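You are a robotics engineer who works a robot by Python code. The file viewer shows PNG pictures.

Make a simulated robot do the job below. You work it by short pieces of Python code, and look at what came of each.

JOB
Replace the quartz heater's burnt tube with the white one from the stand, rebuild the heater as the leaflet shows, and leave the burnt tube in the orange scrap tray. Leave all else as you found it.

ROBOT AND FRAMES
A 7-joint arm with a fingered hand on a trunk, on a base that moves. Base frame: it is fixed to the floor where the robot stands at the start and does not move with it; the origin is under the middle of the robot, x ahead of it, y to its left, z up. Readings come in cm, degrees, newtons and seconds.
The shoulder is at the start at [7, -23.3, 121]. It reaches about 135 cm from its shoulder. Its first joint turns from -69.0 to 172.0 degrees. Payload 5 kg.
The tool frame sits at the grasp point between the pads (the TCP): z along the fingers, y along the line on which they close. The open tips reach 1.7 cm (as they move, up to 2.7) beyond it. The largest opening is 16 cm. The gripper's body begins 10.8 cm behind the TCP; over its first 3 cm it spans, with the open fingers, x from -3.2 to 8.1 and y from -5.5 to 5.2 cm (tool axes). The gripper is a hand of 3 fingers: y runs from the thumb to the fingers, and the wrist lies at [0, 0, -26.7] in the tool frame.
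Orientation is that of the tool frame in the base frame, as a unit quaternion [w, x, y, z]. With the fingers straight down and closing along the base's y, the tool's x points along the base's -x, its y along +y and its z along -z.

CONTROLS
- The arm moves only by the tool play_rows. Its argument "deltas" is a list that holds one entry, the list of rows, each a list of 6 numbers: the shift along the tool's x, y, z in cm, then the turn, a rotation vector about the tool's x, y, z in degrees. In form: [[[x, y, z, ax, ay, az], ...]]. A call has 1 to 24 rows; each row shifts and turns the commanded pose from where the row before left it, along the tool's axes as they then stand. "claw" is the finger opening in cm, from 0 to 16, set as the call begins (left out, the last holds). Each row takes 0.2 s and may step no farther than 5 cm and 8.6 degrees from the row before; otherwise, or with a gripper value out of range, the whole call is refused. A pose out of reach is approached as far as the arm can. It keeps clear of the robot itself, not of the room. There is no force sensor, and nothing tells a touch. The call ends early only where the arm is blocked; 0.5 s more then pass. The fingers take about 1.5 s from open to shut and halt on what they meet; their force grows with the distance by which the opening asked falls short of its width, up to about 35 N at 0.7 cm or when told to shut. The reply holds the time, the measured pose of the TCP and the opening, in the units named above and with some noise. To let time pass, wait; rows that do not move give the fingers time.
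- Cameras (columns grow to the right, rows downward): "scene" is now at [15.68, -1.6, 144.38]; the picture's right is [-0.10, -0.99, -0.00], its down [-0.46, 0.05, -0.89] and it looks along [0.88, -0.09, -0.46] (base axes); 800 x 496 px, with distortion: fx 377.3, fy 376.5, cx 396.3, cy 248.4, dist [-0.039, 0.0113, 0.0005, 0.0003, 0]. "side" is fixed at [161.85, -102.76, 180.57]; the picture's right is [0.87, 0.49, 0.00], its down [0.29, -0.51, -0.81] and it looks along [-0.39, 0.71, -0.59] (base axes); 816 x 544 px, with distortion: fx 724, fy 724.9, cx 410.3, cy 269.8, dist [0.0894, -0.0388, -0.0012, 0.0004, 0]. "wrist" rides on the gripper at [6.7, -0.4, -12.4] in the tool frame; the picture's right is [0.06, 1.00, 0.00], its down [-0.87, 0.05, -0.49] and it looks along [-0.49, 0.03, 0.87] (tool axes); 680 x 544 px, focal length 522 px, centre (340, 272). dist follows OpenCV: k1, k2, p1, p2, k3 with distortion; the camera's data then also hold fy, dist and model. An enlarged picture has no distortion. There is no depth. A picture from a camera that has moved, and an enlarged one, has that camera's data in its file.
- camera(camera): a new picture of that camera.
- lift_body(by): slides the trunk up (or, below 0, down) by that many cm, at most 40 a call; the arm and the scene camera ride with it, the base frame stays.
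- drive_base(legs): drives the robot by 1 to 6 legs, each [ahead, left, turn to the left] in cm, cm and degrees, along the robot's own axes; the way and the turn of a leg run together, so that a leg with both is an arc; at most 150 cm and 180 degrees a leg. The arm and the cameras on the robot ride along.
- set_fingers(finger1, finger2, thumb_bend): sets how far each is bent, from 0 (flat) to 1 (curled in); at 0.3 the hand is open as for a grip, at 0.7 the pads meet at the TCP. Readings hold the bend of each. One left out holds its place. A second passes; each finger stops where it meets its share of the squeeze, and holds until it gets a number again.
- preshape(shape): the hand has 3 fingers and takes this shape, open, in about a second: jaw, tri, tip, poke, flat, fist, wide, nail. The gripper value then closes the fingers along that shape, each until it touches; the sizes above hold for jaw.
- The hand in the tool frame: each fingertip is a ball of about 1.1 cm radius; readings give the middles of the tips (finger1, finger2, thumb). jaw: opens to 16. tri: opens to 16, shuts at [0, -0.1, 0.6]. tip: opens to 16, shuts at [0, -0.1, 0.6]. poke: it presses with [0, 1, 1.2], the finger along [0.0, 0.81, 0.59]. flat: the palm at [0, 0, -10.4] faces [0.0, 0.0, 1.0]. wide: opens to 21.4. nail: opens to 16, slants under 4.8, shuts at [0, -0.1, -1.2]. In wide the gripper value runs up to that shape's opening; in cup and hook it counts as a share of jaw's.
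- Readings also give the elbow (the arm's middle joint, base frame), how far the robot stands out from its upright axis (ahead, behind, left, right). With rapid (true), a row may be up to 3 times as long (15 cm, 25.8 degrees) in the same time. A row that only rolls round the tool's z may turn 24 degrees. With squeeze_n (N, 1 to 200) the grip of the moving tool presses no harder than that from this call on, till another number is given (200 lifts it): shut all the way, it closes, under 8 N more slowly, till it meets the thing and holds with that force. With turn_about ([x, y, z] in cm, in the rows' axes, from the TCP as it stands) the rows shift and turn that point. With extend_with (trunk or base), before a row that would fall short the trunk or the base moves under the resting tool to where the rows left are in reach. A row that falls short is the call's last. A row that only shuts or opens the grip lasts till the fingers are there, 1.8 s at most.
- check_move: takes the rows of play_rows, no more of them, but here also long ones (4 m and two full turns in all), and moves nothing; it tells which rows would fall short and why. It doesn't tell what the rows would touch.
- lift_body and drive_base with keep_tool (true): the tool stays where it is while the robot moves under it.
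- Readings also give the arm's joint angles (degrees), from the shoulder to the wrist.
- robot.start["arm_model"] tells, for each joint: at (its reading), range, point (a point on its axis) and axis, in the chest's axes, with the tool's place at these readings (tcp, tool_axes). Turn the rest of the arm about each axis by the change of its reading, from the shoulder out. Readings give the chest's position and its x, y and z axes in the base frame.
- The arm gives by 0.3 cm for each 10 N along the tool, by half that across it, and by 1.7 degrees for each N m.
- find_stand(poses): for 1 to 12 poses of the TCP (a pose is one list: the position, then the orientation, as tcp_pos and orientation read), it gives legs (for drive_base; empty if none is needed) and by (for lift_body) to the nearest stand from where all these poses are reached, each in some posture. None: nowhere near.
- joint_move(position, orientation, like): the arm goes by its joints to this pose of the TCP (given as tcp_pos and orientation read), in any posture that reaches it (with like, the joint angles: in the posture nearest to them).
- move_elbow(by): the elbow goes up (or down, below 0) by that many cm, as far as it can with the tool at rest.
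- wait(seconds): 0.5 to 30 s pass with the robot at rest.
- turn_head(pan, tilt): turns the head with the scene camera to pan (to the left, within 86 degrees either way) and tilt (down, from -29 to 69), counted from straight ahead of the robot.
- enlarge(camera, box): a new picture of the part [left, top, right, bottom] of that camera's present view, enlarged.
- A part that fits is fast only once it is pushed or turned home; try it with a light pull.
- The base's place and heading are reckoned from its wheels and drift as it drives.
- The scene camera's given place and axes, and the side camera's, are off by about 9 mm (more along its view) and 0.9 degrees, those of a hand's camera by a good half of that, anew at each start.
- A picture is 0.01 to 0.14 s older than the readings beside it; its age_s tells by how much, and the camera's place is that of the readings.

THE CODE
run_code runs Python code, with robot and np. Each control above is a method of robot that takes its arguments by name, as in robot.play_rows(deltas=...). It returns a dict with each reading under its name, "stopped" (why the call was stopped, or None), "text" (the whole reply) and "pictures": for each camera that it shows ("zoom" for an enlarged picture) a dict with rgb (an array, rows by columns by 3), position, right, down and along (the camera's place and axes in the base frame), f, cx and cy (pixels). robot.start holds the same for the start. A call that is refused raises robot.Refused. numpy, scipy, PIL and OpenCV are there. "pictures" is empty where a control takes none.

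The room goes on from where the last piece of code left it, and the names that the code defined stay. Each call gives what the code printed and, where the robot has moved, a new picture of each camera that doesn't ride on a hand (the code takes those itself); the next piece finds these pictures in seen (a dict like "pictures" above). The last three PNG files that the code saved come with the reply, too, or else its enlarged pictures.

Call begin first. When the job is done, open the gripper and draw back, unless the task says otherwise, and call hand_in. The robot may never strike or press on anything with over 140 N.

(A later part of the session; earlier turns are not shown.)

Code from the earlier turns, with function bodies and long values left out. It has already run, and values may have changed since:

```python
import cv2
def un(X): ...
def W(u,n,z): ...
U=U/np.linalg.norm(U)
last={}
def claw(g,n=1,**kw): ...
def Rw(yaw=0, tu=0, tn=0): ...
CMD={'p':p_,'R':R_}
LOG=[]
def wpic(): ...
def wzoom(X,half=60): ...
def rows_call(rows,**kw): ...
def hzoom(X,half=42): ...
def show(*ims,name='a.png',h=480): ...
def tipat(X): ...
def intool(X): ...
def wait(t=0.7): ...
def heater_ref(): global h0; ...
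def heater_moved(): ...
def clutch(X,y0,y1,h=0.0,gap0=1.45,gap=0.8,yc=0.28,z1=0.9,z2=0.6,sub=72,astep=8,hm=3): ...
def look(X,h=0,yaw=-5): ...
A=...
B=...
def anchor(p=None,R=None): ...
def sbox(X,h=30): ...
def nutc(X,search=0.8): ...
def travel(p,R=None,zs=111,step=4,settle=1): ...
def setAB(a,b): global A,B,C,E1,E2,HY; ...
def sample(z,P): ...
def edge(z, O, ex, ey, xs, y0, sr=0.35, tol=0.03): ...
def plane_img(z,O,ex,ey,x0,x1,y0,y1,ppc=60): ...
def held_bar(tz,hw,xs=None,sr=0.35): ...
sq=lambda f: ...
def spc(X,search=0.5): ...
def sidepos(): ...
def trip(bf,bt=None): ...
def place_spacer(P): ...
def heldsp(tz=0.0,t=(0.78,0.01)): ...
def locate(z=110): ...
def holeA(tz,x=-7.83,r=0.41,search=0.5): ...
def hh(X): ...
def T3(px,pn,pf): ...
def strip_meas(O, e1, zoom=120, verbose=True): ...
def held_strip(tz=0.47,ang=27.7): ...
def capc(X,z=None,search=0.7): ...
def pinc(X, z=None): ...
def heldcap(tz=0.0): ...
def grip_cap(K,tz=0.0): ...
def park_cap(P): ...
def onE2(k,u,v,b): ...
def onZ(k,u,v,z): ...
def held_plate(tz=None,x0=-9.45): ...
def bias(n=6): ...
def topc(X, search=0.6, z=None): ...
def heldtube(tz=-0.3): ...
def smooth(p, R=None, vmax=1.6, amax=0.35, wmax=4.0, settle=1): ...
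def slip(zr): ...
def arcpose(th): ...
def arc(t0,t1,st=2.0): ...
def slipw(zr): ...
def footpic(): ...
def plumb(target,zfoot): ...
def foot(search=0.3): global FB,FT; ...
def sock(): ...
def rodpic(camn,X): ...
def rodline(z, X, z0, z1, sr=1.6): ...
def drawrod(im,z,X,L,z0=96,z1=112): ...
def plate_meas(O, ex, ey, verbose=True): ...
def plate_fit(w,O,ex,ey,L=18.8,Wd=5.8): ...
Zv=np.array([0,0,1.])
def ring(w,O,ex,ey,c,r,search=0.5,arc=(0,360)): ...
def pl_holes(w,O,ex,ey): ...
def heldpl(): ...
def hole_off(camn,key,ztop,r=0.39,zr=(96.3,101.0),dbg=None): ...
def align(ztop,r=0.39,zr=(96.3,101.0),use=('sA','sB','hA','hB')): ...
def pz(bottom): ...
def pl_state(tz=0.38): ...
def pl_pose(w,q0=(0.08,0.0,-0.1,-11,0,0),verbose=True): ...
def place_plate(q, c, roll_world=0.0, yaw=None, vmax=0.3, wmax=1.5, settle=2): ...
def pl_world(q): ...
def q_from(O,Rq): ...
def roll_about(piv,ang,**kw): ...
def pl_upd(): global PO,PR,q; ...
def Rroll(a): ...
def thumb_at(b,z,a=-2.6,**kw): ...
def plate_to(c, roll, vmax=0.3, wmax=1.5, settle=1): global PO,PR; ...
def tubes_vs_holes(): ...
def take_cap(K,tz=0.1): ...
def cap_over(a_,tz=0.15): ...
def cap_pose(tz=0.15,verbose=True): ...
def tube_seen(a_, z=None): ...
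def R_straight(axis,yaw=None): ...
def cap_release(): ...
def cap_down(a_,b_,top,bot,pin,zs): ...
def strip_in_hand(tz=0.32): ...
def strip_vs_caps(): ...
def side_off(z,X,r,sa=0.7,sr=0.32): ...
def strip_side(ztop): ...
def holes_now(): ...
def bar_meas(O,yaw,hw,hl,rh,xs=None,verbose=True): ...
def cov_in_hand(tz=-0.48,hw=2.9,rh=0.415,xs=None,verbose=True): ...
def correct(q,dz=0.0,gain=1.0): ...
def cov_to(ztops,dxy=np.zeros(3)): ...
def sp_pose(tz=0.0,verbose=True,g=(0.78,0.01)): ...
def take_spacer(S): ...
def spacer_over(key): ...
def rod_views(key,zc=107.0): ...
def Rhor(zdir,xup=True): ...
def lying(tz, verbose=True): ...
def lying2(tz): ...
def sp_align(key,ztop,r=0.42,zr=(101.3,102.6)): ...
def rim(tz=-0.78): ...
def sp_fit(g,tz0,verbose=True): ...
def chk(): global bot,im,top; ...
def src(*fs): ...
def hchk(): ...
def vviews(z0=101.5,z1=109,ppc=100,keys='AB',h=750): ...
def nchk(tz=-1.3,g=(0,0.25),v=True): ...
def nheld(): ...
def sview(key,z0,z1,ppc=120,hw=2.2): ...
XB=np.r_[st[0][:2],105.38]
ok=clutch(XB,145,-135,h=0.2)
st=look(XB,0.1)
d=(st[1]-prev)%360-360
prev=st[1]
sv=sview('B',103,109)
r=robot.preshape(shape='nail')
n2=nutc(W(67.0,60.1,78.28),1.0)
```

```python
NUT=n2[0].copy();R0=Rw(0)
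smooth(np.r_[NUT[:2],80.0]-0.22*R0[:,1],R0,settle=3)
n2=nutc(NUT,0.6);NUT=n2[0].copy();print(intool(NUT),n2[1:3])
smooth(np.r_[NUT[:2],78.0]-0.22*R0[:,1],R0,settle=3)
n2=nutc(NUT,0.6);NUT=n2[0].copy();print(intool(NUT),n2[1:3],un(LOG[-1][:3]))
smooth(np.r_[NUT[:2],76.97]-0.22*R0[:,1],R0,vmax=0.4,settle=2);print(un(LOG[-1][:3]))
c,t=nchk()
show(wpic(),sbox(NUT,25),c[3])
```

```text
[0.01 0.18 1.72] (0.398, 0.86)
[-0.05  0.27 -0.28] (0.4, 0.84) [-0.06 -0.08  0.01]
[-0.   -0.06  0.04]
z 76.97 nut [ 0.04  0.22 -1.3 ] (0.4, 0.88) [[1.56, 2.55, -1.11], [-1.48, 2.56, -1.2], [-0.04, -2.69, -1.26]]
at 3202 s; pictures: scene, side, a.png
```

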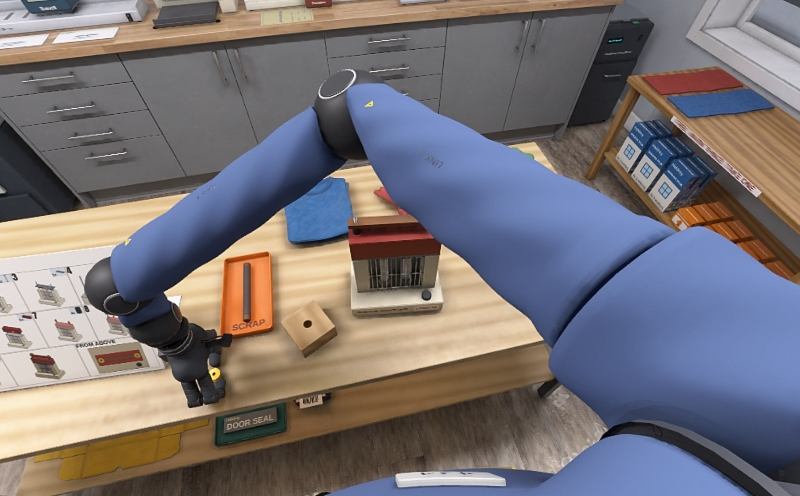

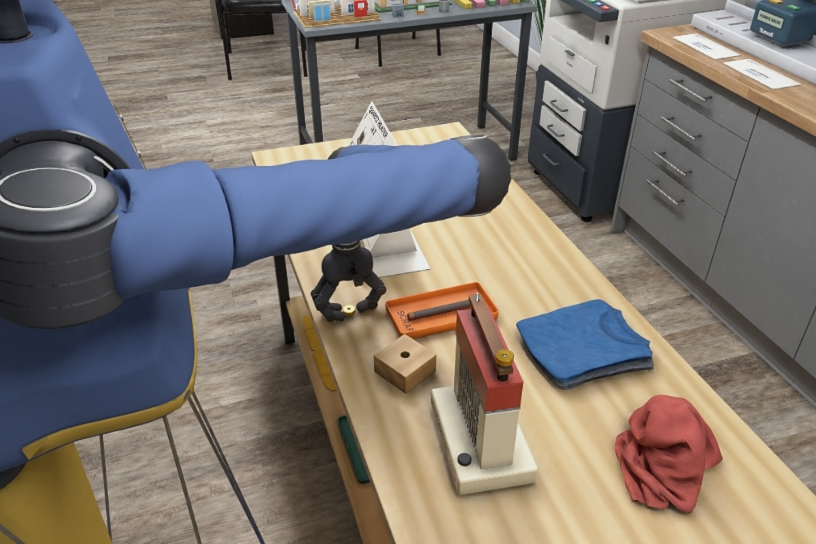

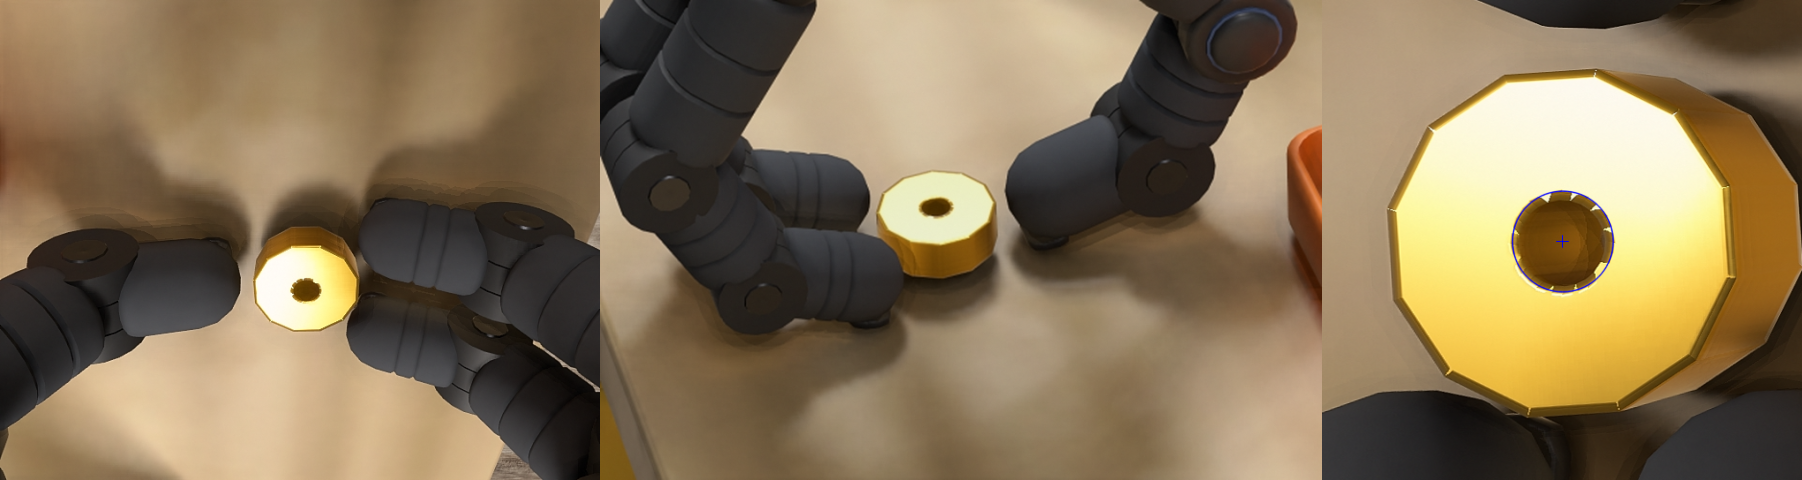

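```python
smooth(CMD['p']-0.04*Zv)
r=claw(0.6,3,squeeze_n=8);wait(0.5);print(r['finger_gap']);nchk()
smooth(CMD['p']+0.5*Zv);wait(2);nchk()
smooth(CMD['p']+0.7*Zv,amax=0.6);nchk()
smooth(CMD['p']+2.0*U,amax=0.8);wait(4);c,t=nchk()
show(wpic(),sbox(NUT+2*U,25),c[3])
```

```text
1.97
z 76.93 nut [ 0.09  0.13 -1.3 ] (0.4, 0.88) [[1.45, 1.9, -1.19], [-1.51, 1.63, -1.19], [0.05, -2.24, -1.38]]
z 77.43 nut [ 0.15  0.15 -1.3 ] (0.397, 0.88) [[1.45, 1.9, -1.19], [-1.51, 1.63, -1.19], [-0.06, -2.25, -1.33]]
z 78.13 nut [ 0.15  0.15 -1.3 ] (0.398, 0.85) [[1.45, 1.9, -1.19], [-1.51, 1.63, -1.19], [-0.06, -2.25, -1.33]]
z 78.13 nut [ 0.15  0.15 -1.3 ] (0.397, 0.87) [[1.45, 1.9, -1.19], [-1.51, 1.63, -1.19], [-0.06, -2.25, -1.33]]
at 3214 s; pictures: scene, side, a.png
```

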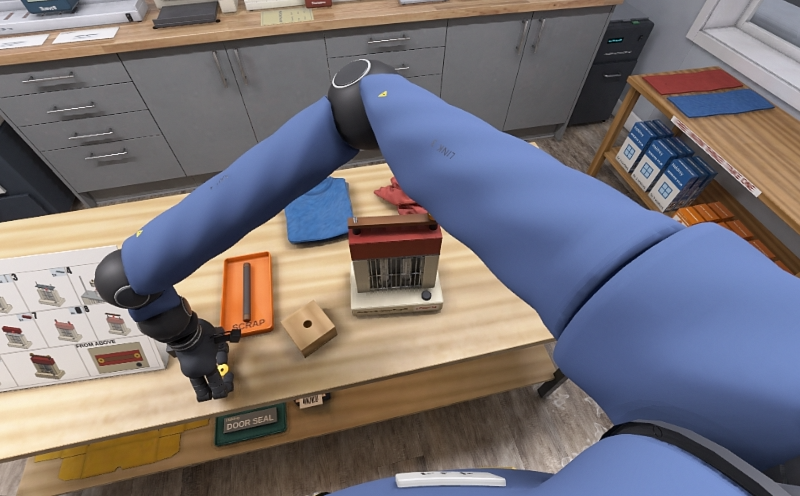

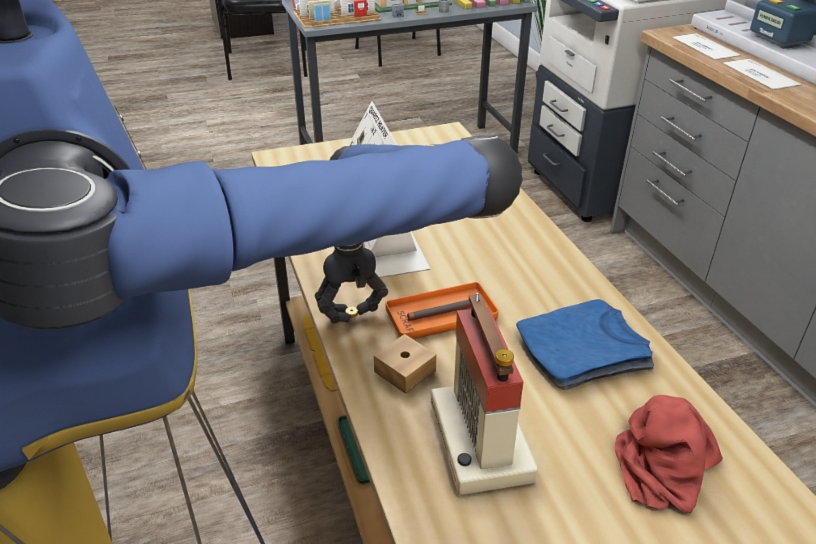

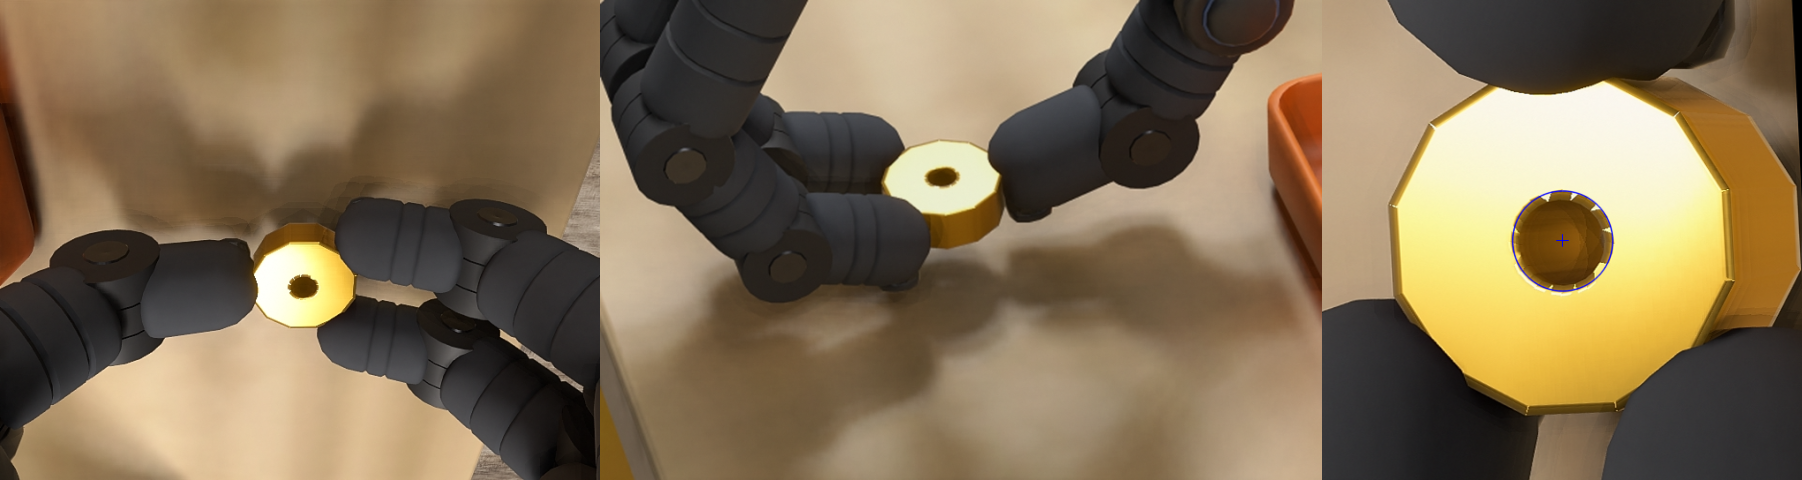

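```python
gN=np.array([0.15,0.15,0])
def nheld():
    c,t=nchk();assert np.abs(t[:2]-gN[:2]).max()<0.2 and c[2]>0.5,'nut moved';return c,t
smooth(W(72,60.5,83));nheld()
smooth(W(80,63,84));nheld()
smooth(W(86,72,84.5));nheld()
smooth(W(88,74,108.2),Rw(HY),vmax=2.0);nheld()
RN=Rw(HY)
smooth(np.r_[A[:2],108.2]-RN@gN,RN,vmax=2.0,settle=3);c,t=nheld()
print(tipat(A),A,un(LOG[-1][:3]))
show(wpic(),sbox(A+1.5*Zv,30),hzoom(A+Zv,30))
```

```text
z 83.00 nut [ 0.15  0.14 -1.3 ] (0.397, 0.88) [[1.45, 1.9, -1.19], [-1.51, 1.63, -1.19], [-0.06, -2.25, -1.33]]
z 84.00 nut [ 0.16  0.12 -1.3 ] (0.399, 0.88) [[1.45, 1.9, -1.19], [-1.51, 1.63, -1.19], [-0.06, -2.25, -1.33]]
z 84.50 nut [ 0.15  0.18 -1.3 ] (0.403, 0.86) [[1.45, 1.9, -1.19], [-1.51, 1.63, -1.19], [0.02, -2.1, -1.37]]
z 108.20 nut [ 0.16  0.15 -1.3 ] (0.401, 0.82) [[1.45, 1.9, -1.19], [-1.51, 1.63, -1.19], [0.05, -2.22, -1.36]]
z 108.20 nut [ 0.13  0.2  -1.3 ] (0.401, 0.79) [[1.45, 1.9, -1.19], [-1.51, 1.63, -1.19], [0.03, -2.11, -1.31]]
None [126.03 -14.05 105.46] [ 0.05  0.03 -0.07]
at 3230 s; pictures: scene, side, a.png
```

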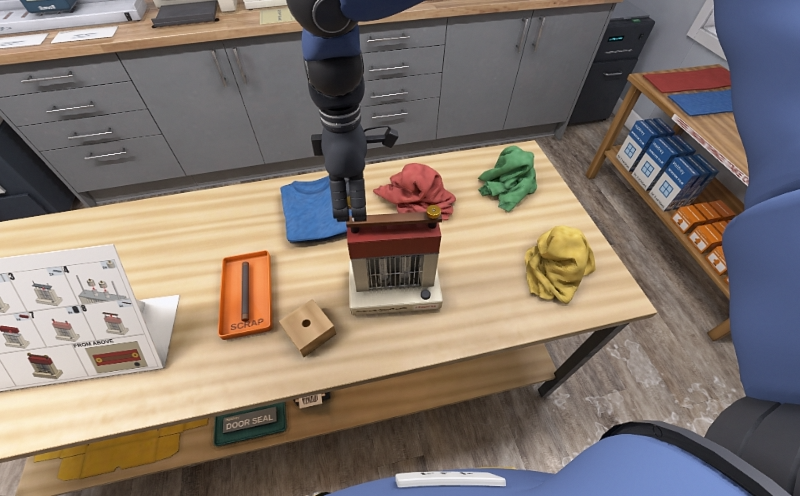

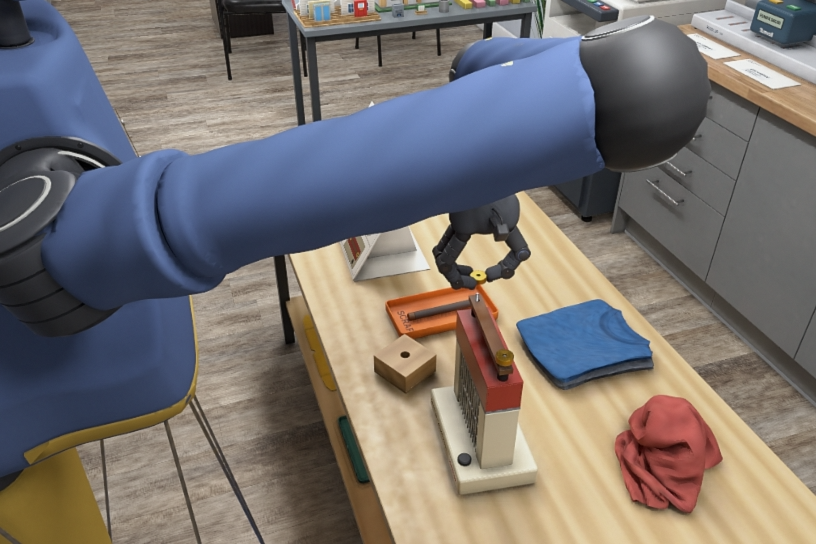

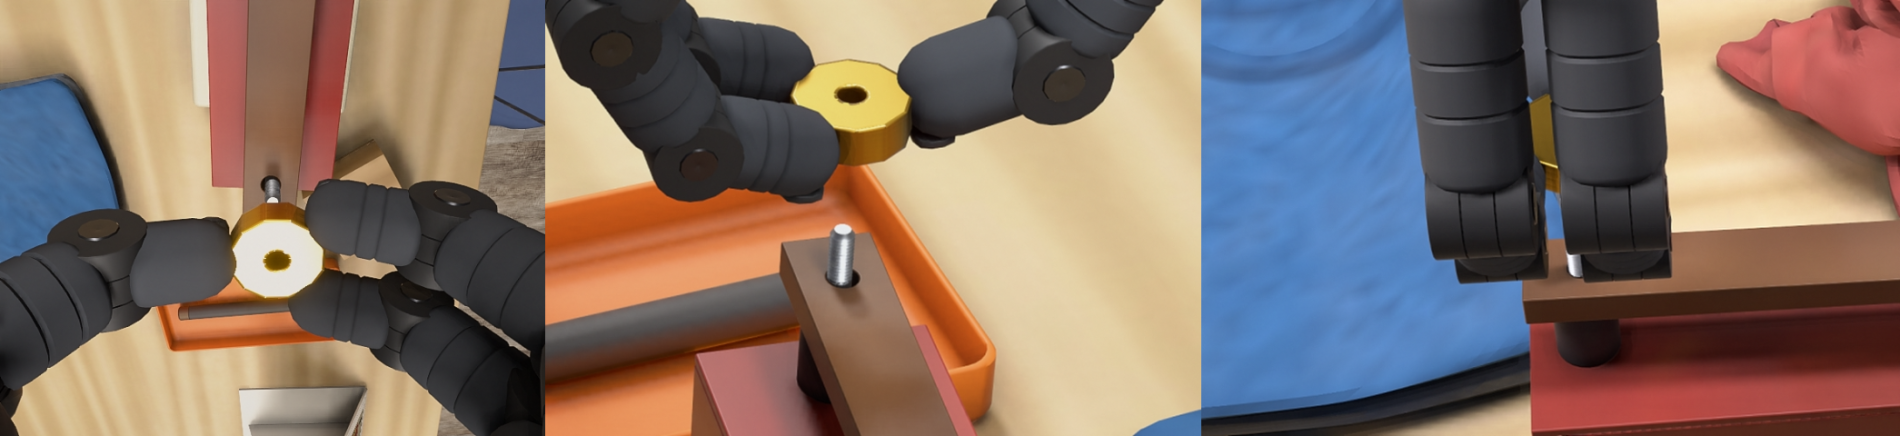

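```python
smooth(np.r_[A[:2],107.0]-RN@gN-1.5*E1,RN,settle=3)
TA=tipat(A);print(TA,hh(TA))
c,t=nheld();gN=np.array([t[0],t[1],0])
smooth(np.r_[TA[:2],107.0]-RN@gN,RN)
smooth(np.r_[TA[:2],106.25]-RN@gN,RN,settle=3);c,t=nheld();print(un(LOG[-1][:3]))
X=A;z=hzoom(np.r_[X[:2],106],20);v=X-np.array(z['position']);e=np.cross(v,Zv);e/=np.linalg.norm(e);e*=np.sign(e@E1)
show(sview('A',103,109),wzoom(CMD['p'],90),plane_img(z,np.r_[X[:2],0]+0.5*e,e,Zv,-2,2,103,109,ppc=120),h=720)
```

```text
[126.25 -14.11 105.46] [ -7.55   0.13 105.46]
z 107.00 nut [ 0.14  0.2  -1.3 ] (0.399, 0.82) [[1.45, 1.9, -1.19], [-1.51, 1.63, -1.19], [0.03, -2.11, -1.31]]
z 106.25 nut [ 0.13  0.19 -1.3 ] (0.401, 0.82) [[1.45, 1.9, -1.19], [-1.51, 1.63, -1.19], [0.03, -2.11, -1.31]]
[ 0.02  0.06 -0.04]
at 3235 s; pictures: scene, side, a.png
```

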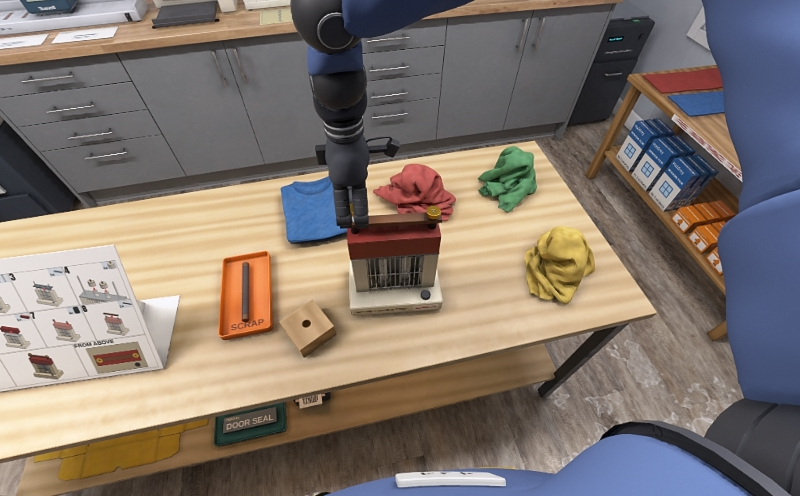

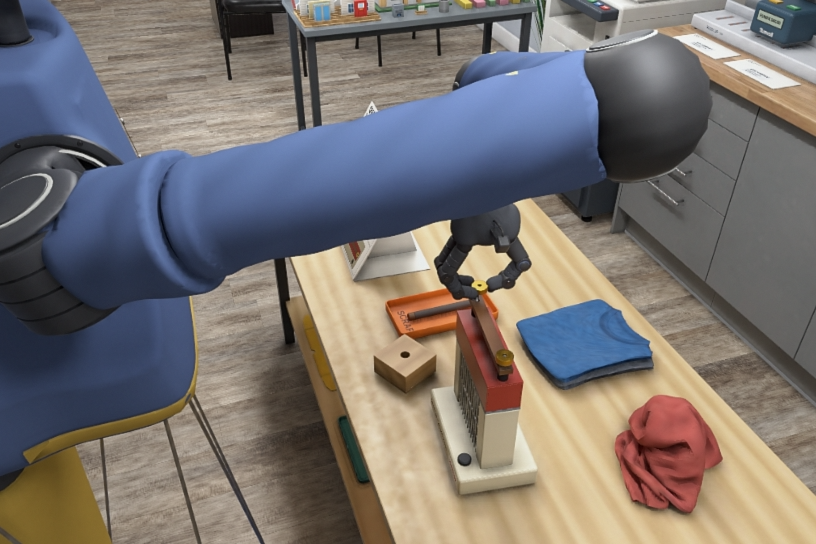

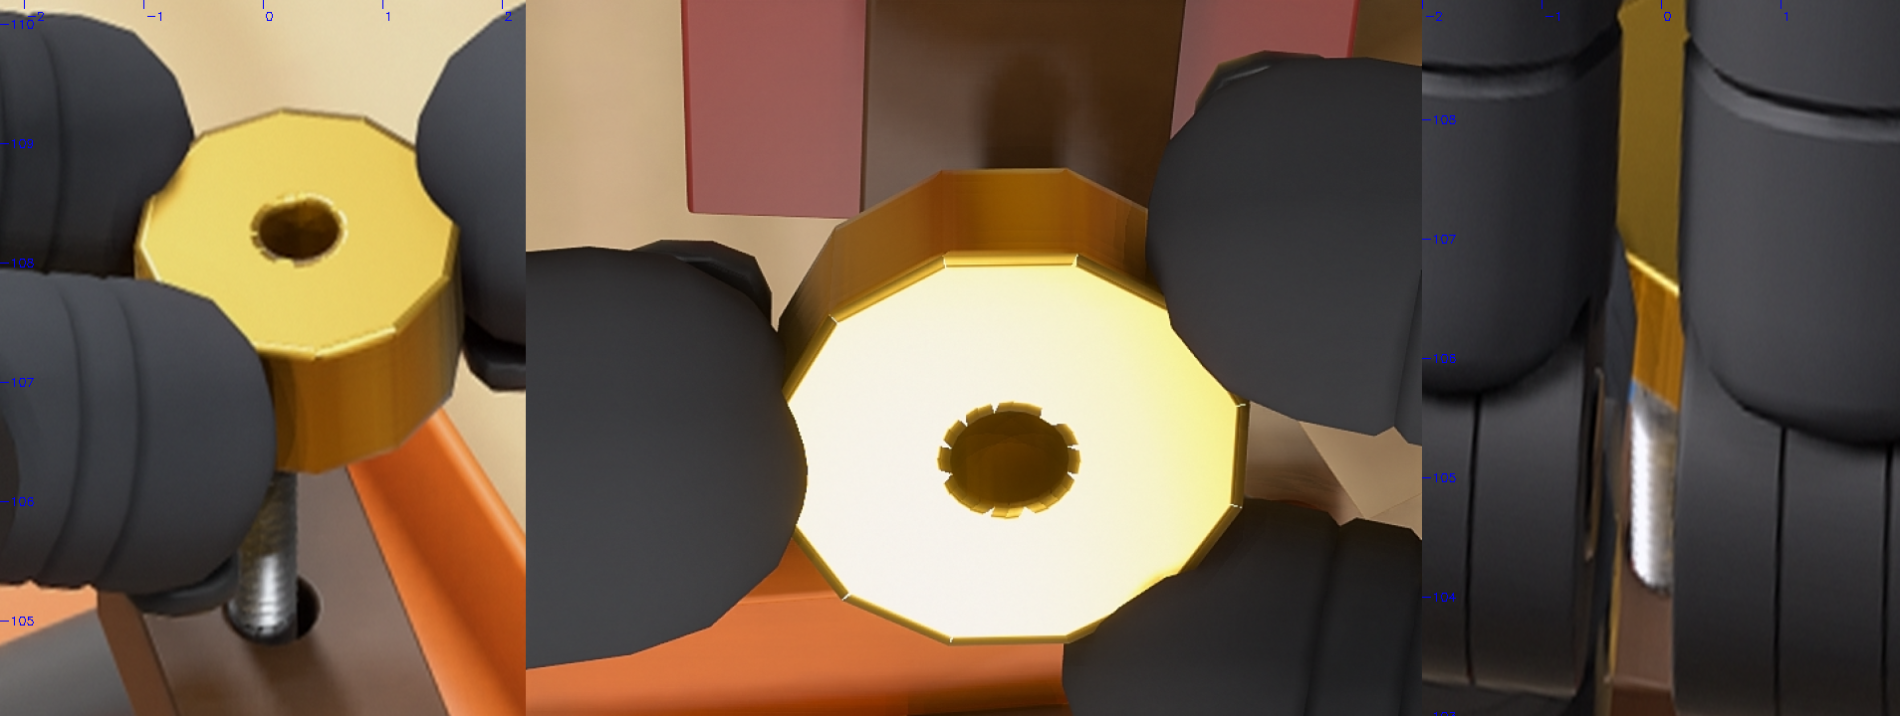

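```python
TA=TA-0.38*E1-0.18*E2
smooth(np.r_[TA[:2],106.25]-RN@gN,RN,settle=3);c,t=nheld();print(un(LOG[-1][:3]),last['r']['tcp_pos'],CMD['p'])
def hview(key,z0,z1,ppc=120):
    X=A if key=='A' else B;z=hzoom(np.r_[X[:2],(z0+z1)/2],20);v=X-np.array(z['position']);e=np.cross(v,Zv);e/=np.linalg.norm(e);e*=np.sign(e@E1)
    return plane_img(z,np.r_[X[:2],0]+0.5*e,e,Zv,-2,2,z0,z1,ppc=ppc)
show(sview('A',103,109),wzoom(CMD['p'],110),hview('A',103,109),h=700)
```

```text
z 106.25 nut [ 0.13  0.18 -1.3 ] (0.4, 0.83) [[1.45, 1.9, -1.19], [-1.51, 1.63, -1.19], [0.03, -2.11, -1.31]]
[-0.01 -0.01  0.01] [125.92, -13.7, 106.26] [125.93 -13.7  106.25]
at 3237 s; pictures: scene, side, a.png
```

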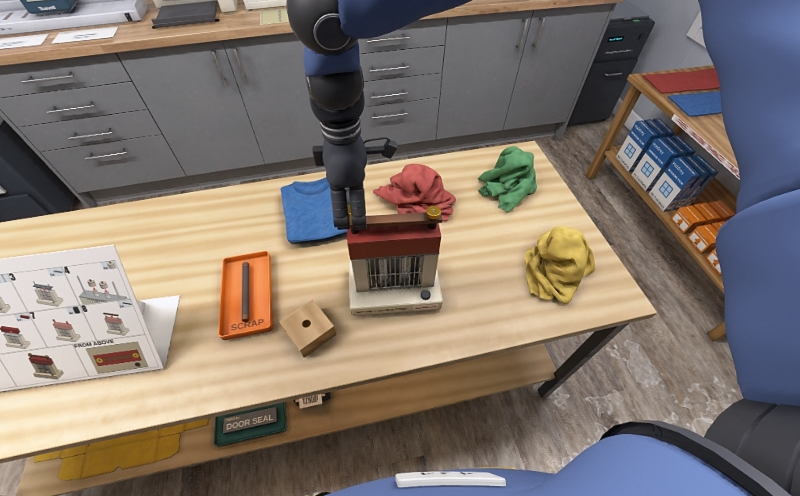

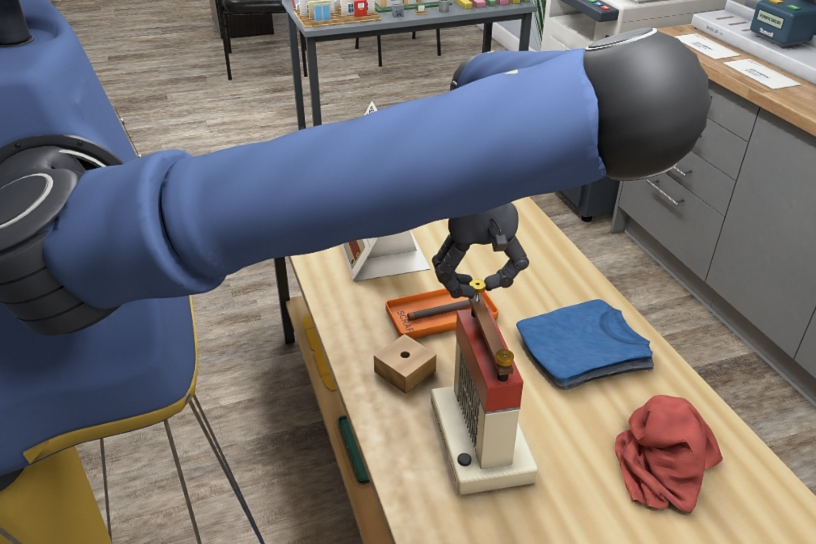

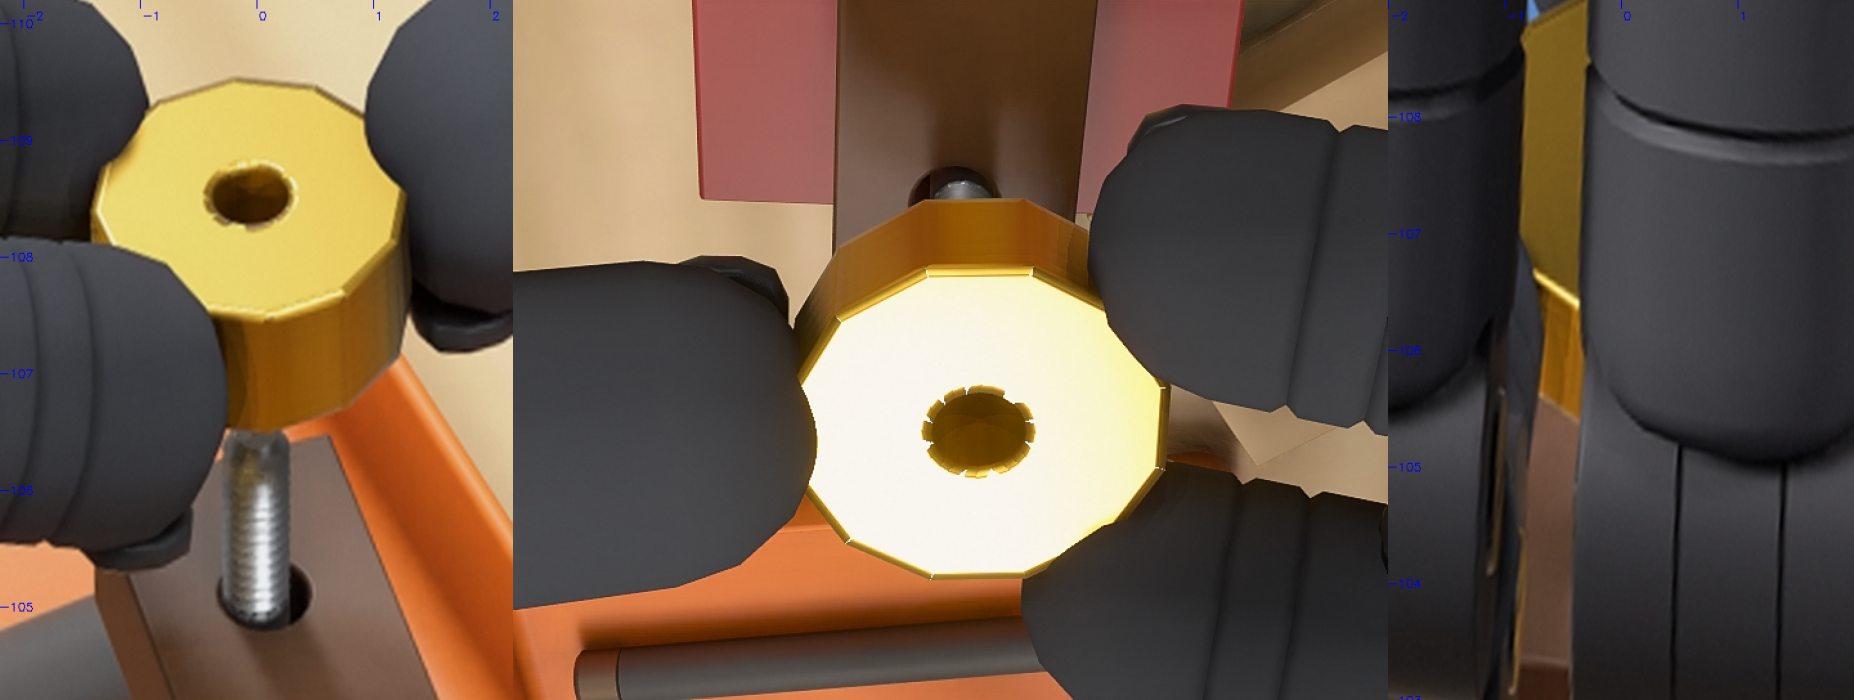

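```python
Xn=CMD['p']+RN@np.array([t[0],t[1],-1.3])
O=np.r_[Xn[:2],103.93];z=wzoom(O,60)
im=plane_img(z,O,E1,E2,-2,2,-2,2,ppc=170)
c0=(340,340);cv2.circle(im,c0,int(0.425*170),(0,255,0),1,cv2.LINE_AA);cv2.circle(im,c0,int(0.3*170),(255,0,0),1,cv2.LINE_AA)
show(im,h=680)
```

```text
at 3237 s; pictures: a.png
```

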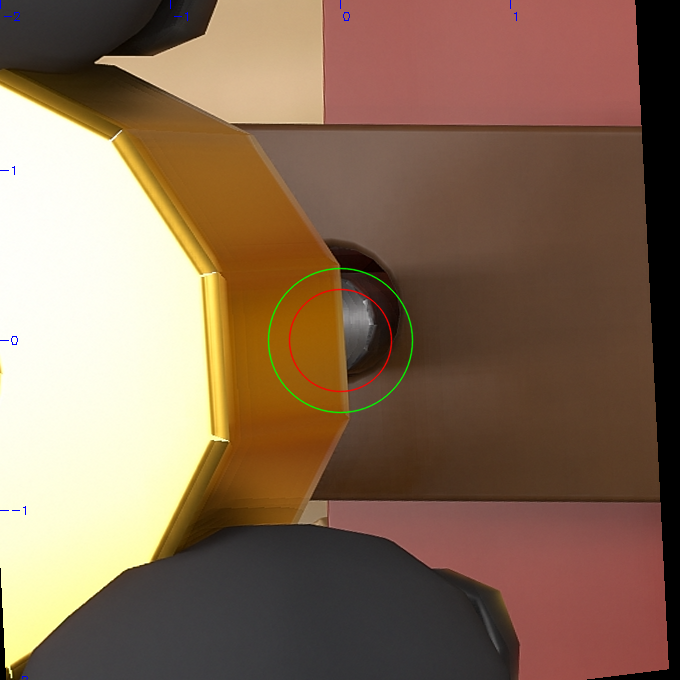

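```python
TA=TA-0.05*E1+0.065*E2
heater_ref()
smooth(np.r_[TA[:2],106.0]-RN@gN,RN,settle=2)
for z in (105.8,105.6,105.4,105.2,105.0):
    smooth(np.r_[TA[:2],z]-RN@gN,RN,settle=2);c,t=nchk();print('   err',un(LOG[-1][:3]))
    if np.abs(t[:2]-gN[:2]).max()>0.08: print('shift');break
show(sview('A',103,109),wzoom(CMD['p'],90),h=720)
```

```text
z 105.80 nut [ 0.15  0.15 -1.3 ] (0.401, 0.86) [[1.45, 1.9, -1.19], [-1.56, 1.69, -1.19], [-0.08, -2.28, -1.28]]
   err [ 0.03 -0.   -0.05]
z 105.60 nut [ 0.15  0.15 -1.3 ] (0.401, 0.86) [[1.45, 1.9, -1.19], [-1.56, 1.69, -1.19], [-0.08, -2.28, -1.28]]
   err [ 0.01  0.   -0.18]
z 105.40 nut [ 0.15  0.15 -1.3 ] (0.403, 0.86) [[1.45, 1.9, -1.19], [-1.56, 1.69, -1.19], [-0.08, -2.28, -1.28]]
   err [ 0.1   0.06 -0.03]
z 105.20 nut [ 0.14  0.15 -1.3 ] (0.403, 0.88) [[1.45, 1.9, -1.19], [-1.5, 1.61, -1.31], [-0.08, -2.28, -1.28]]
   err [-0.07 -0.09 -0.02]
z 105.00 nut [ 0.15  0.15 -1.3 ] (0.403, 0.86) [[1.45, 1.9, -1.19], [-1.5, 1.61, -1.31], [-0.08, -2.28, -1.28]]
   err [ 0.03  0.01 -0.11]
at 3242 s; pictures: scene, side, a.png
```

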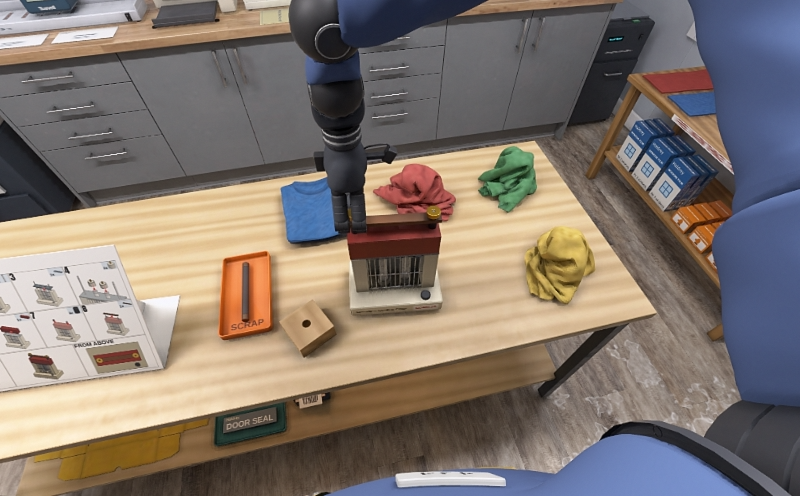

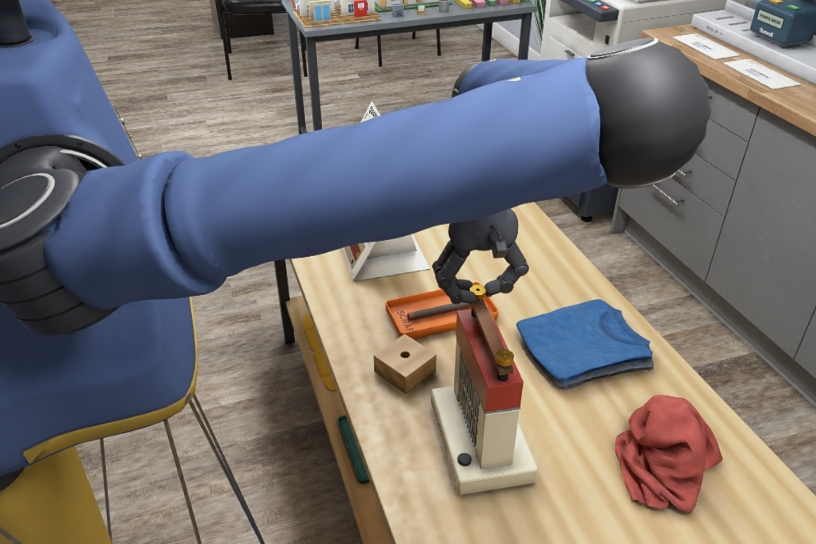

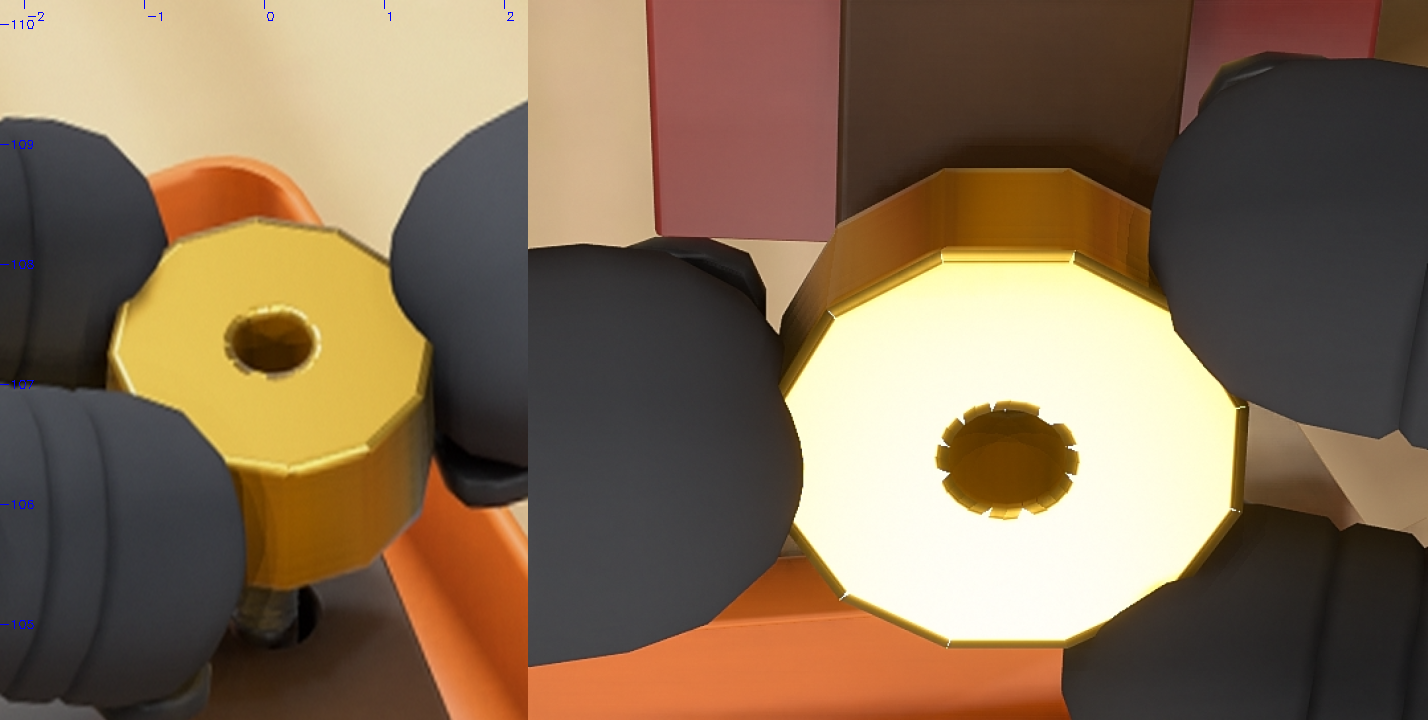

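```python
TA=TA-0.06*E2
for z in (104.82,104.66,104.52):
    smooth(np.r_[TA[:2],z]-RN@gN,RN,settle=2);c,t=nchk();print('   err',un(LOG[-1][:3]))
    if np.abs(t[:2]-gN[:2]).max()>0.1: print('shift');break
print(heater_moved())
show(sview('A',103,109),wzoom(CMD['p'],90),h=720)
```

```text
z 104.82 nut [ 0.15  0.14 -1.3 ] (0.404, 0.83) [[1.45, 1.9, -1.19], [-1.5, 1.61, -1.31], [-0.08, -2.28, -1.28]]
   err [-0.04 -0.02 -0.08]
z 104.66 nut [ 0.15  0.15 -1.3 ] (0.403, 0.86) [[1.45, 1.9, -1.19], [-1.47, 1.65, -1.25], [-0.08, -2.28, -1.28]]
   err [ 0.09 -0.1  -0.07]
z 104.52 nut [ 0.13  0.16 -1.3 ] (0.402, 0.85) [[1.45, 1.9, -1.19], [-1.53, 1.67, -1.16], [-0.08, -2.28, -1.28]]
   err [-0.01  0.04  0.  ]
0
at 3245 s; pictures: scene, side, a.png
```

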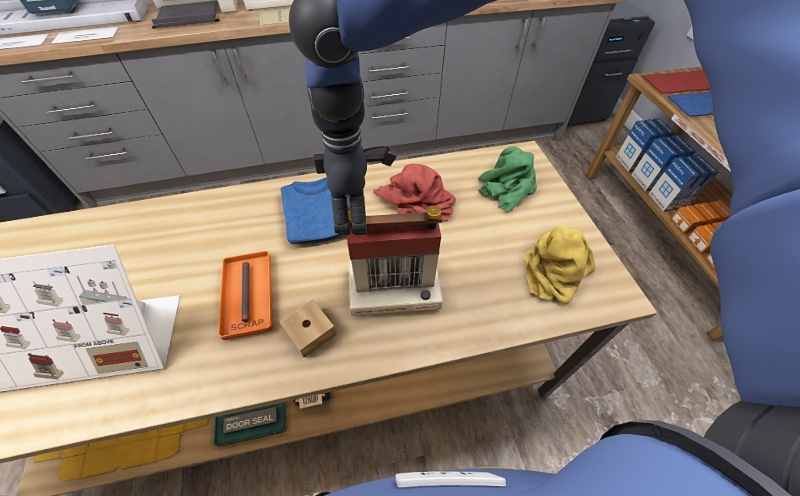

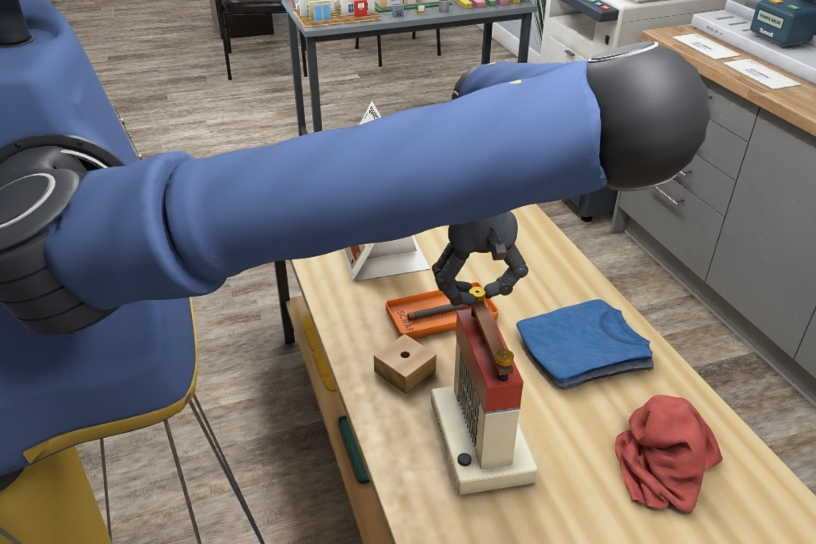

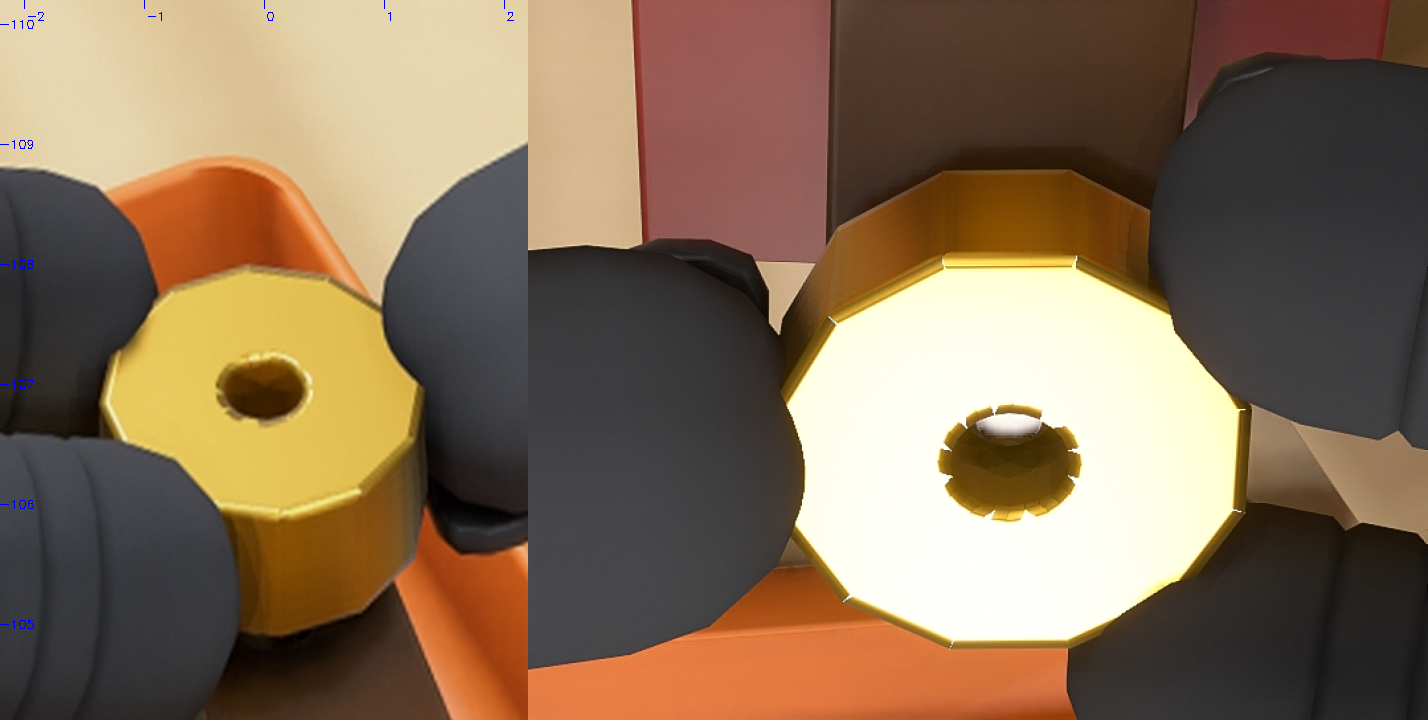

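```python
smooth(CMD['p']+0.06*Zv)
claw(3.2,2);wait(0.5)
smooth(np.r_[CMD['p'][:2],110.5])
r=robot.preshape(shape='jaw');last['r']=r
claw(4,2,squeeze_n=200)
XA=np.r_[TA[:2],105.38]
st=look(XA,0.45);print(hh(st[0]),hh(XA),st[1:4],un(LOG[-1][:3]));print(heater_moved())
XA=np.r_[st[0][:2],105.38];prev=st[1]
show(sview('A',103,109),st[4],h=720)
```

```text
[ -8.09   0.07 105.38] [ -7.98  -0.04 105.38] (124, np.float64(0.8), np.float64(0.475)) [ 0.14 -0.04  0.05]
0
at 3257 s; pictures: scene, side, a.png
```

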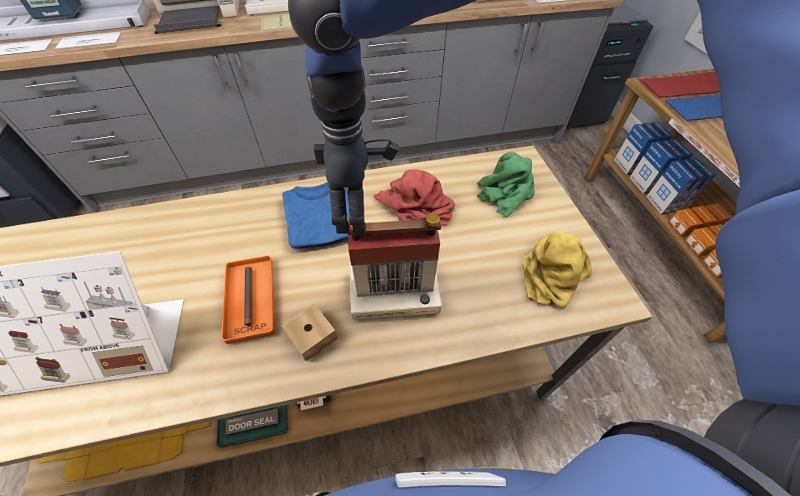

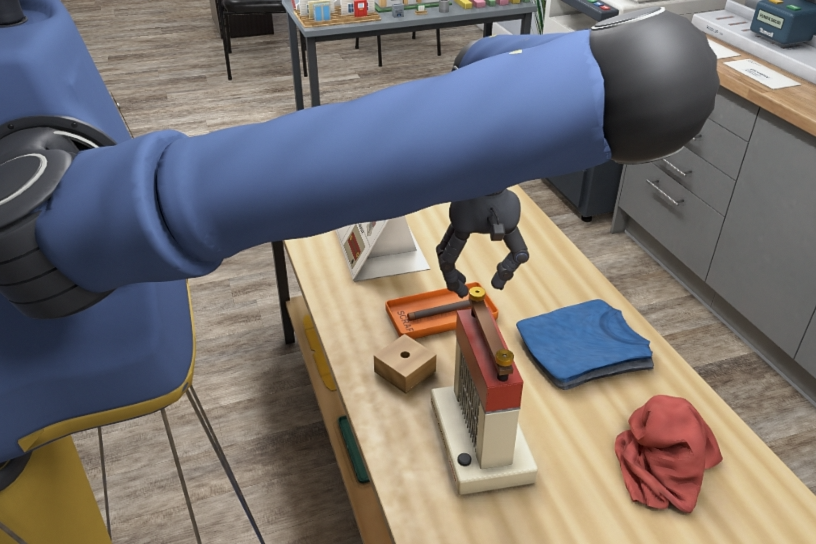

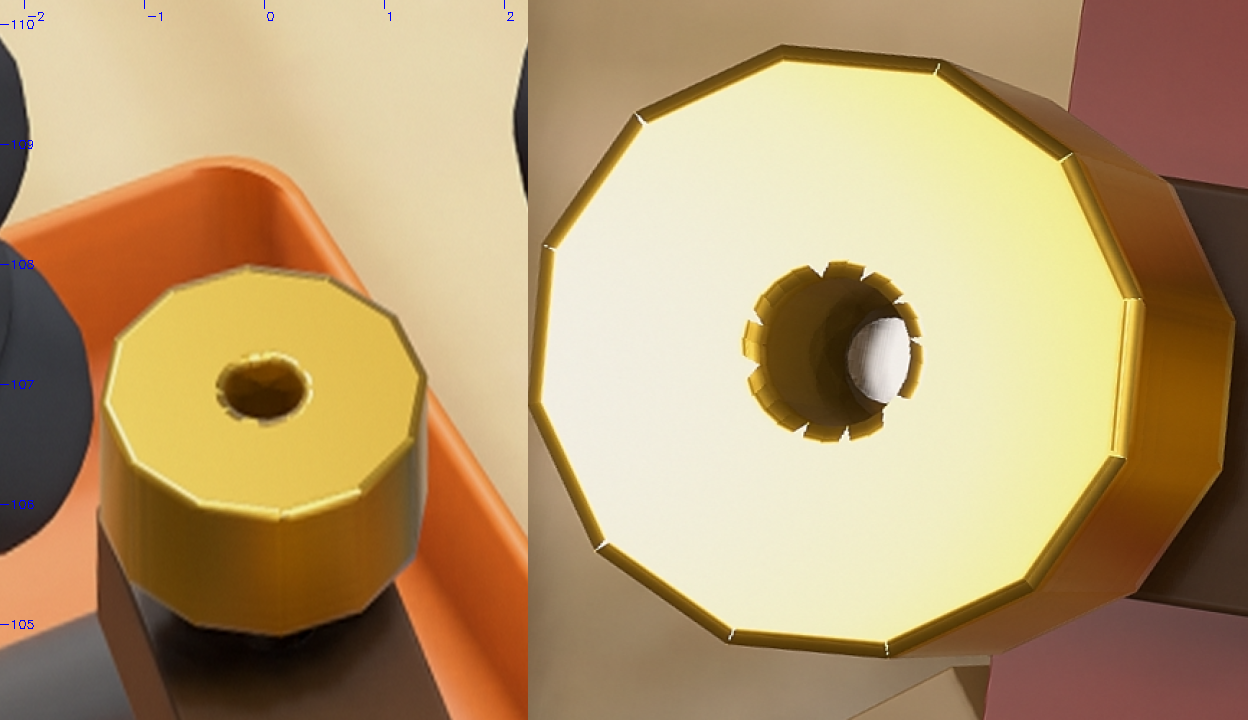

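```python
XA=np.r_[st[0][:2],105.38]+0.04*E1
heater_ref();hh_=0.47
for i in range(2):
    ok=clutch(XA,145,-135,h=hh_)
    hh_-=0.075
    st=look(XA,hh_);d=(st[1]-prev)%360-360;prev=st[1];print(ok,hh(st[0]),st[1:4],'turned',d,heater_moved(),un(LOG[-1][:3]))
    XA=np.r_[st[0][:2],105.38]+0.04*E1
    if not ok or d>-200: break
show(sview('A',103,109),st[4],h=720)
```

```text
z lag, yaw lag, heater [(0.46, 0.11, 0.0), (0.66, 0.08, 0.0), (0.78, 0.03, 0.0), (0.53, -0.11, 0.0)] [[1.56, 1.46, 0.44], [-1.44, 1.53, 0.51], [0.08, -1.05, 0.12]]
True [ -8.08  -0.   105.38] (-154, np.float64(0.8), np.float64(0.391)) turned -278 0 [-0.06 -0.01 -0.15]
   z lag, yaw lag, heater [(0.72, -0.01, 0.0), (0.72, -0.39, 0.0), (0.69, -0.38, 0.0), (0.72, -0.34, 0.0)] [[1.51, 1.37, 0.49], [-1.45, 1.59, 0.52], [-0.02, -1.09, 0.2]]
True [ -8.03  -0.05 105.38] (-72, np.float64(0.84), np.float64(0.31)) turned -278 0 [ 0.07 -0.03  0.09]
at 3310 s; pictures: scene, side, a.png
```

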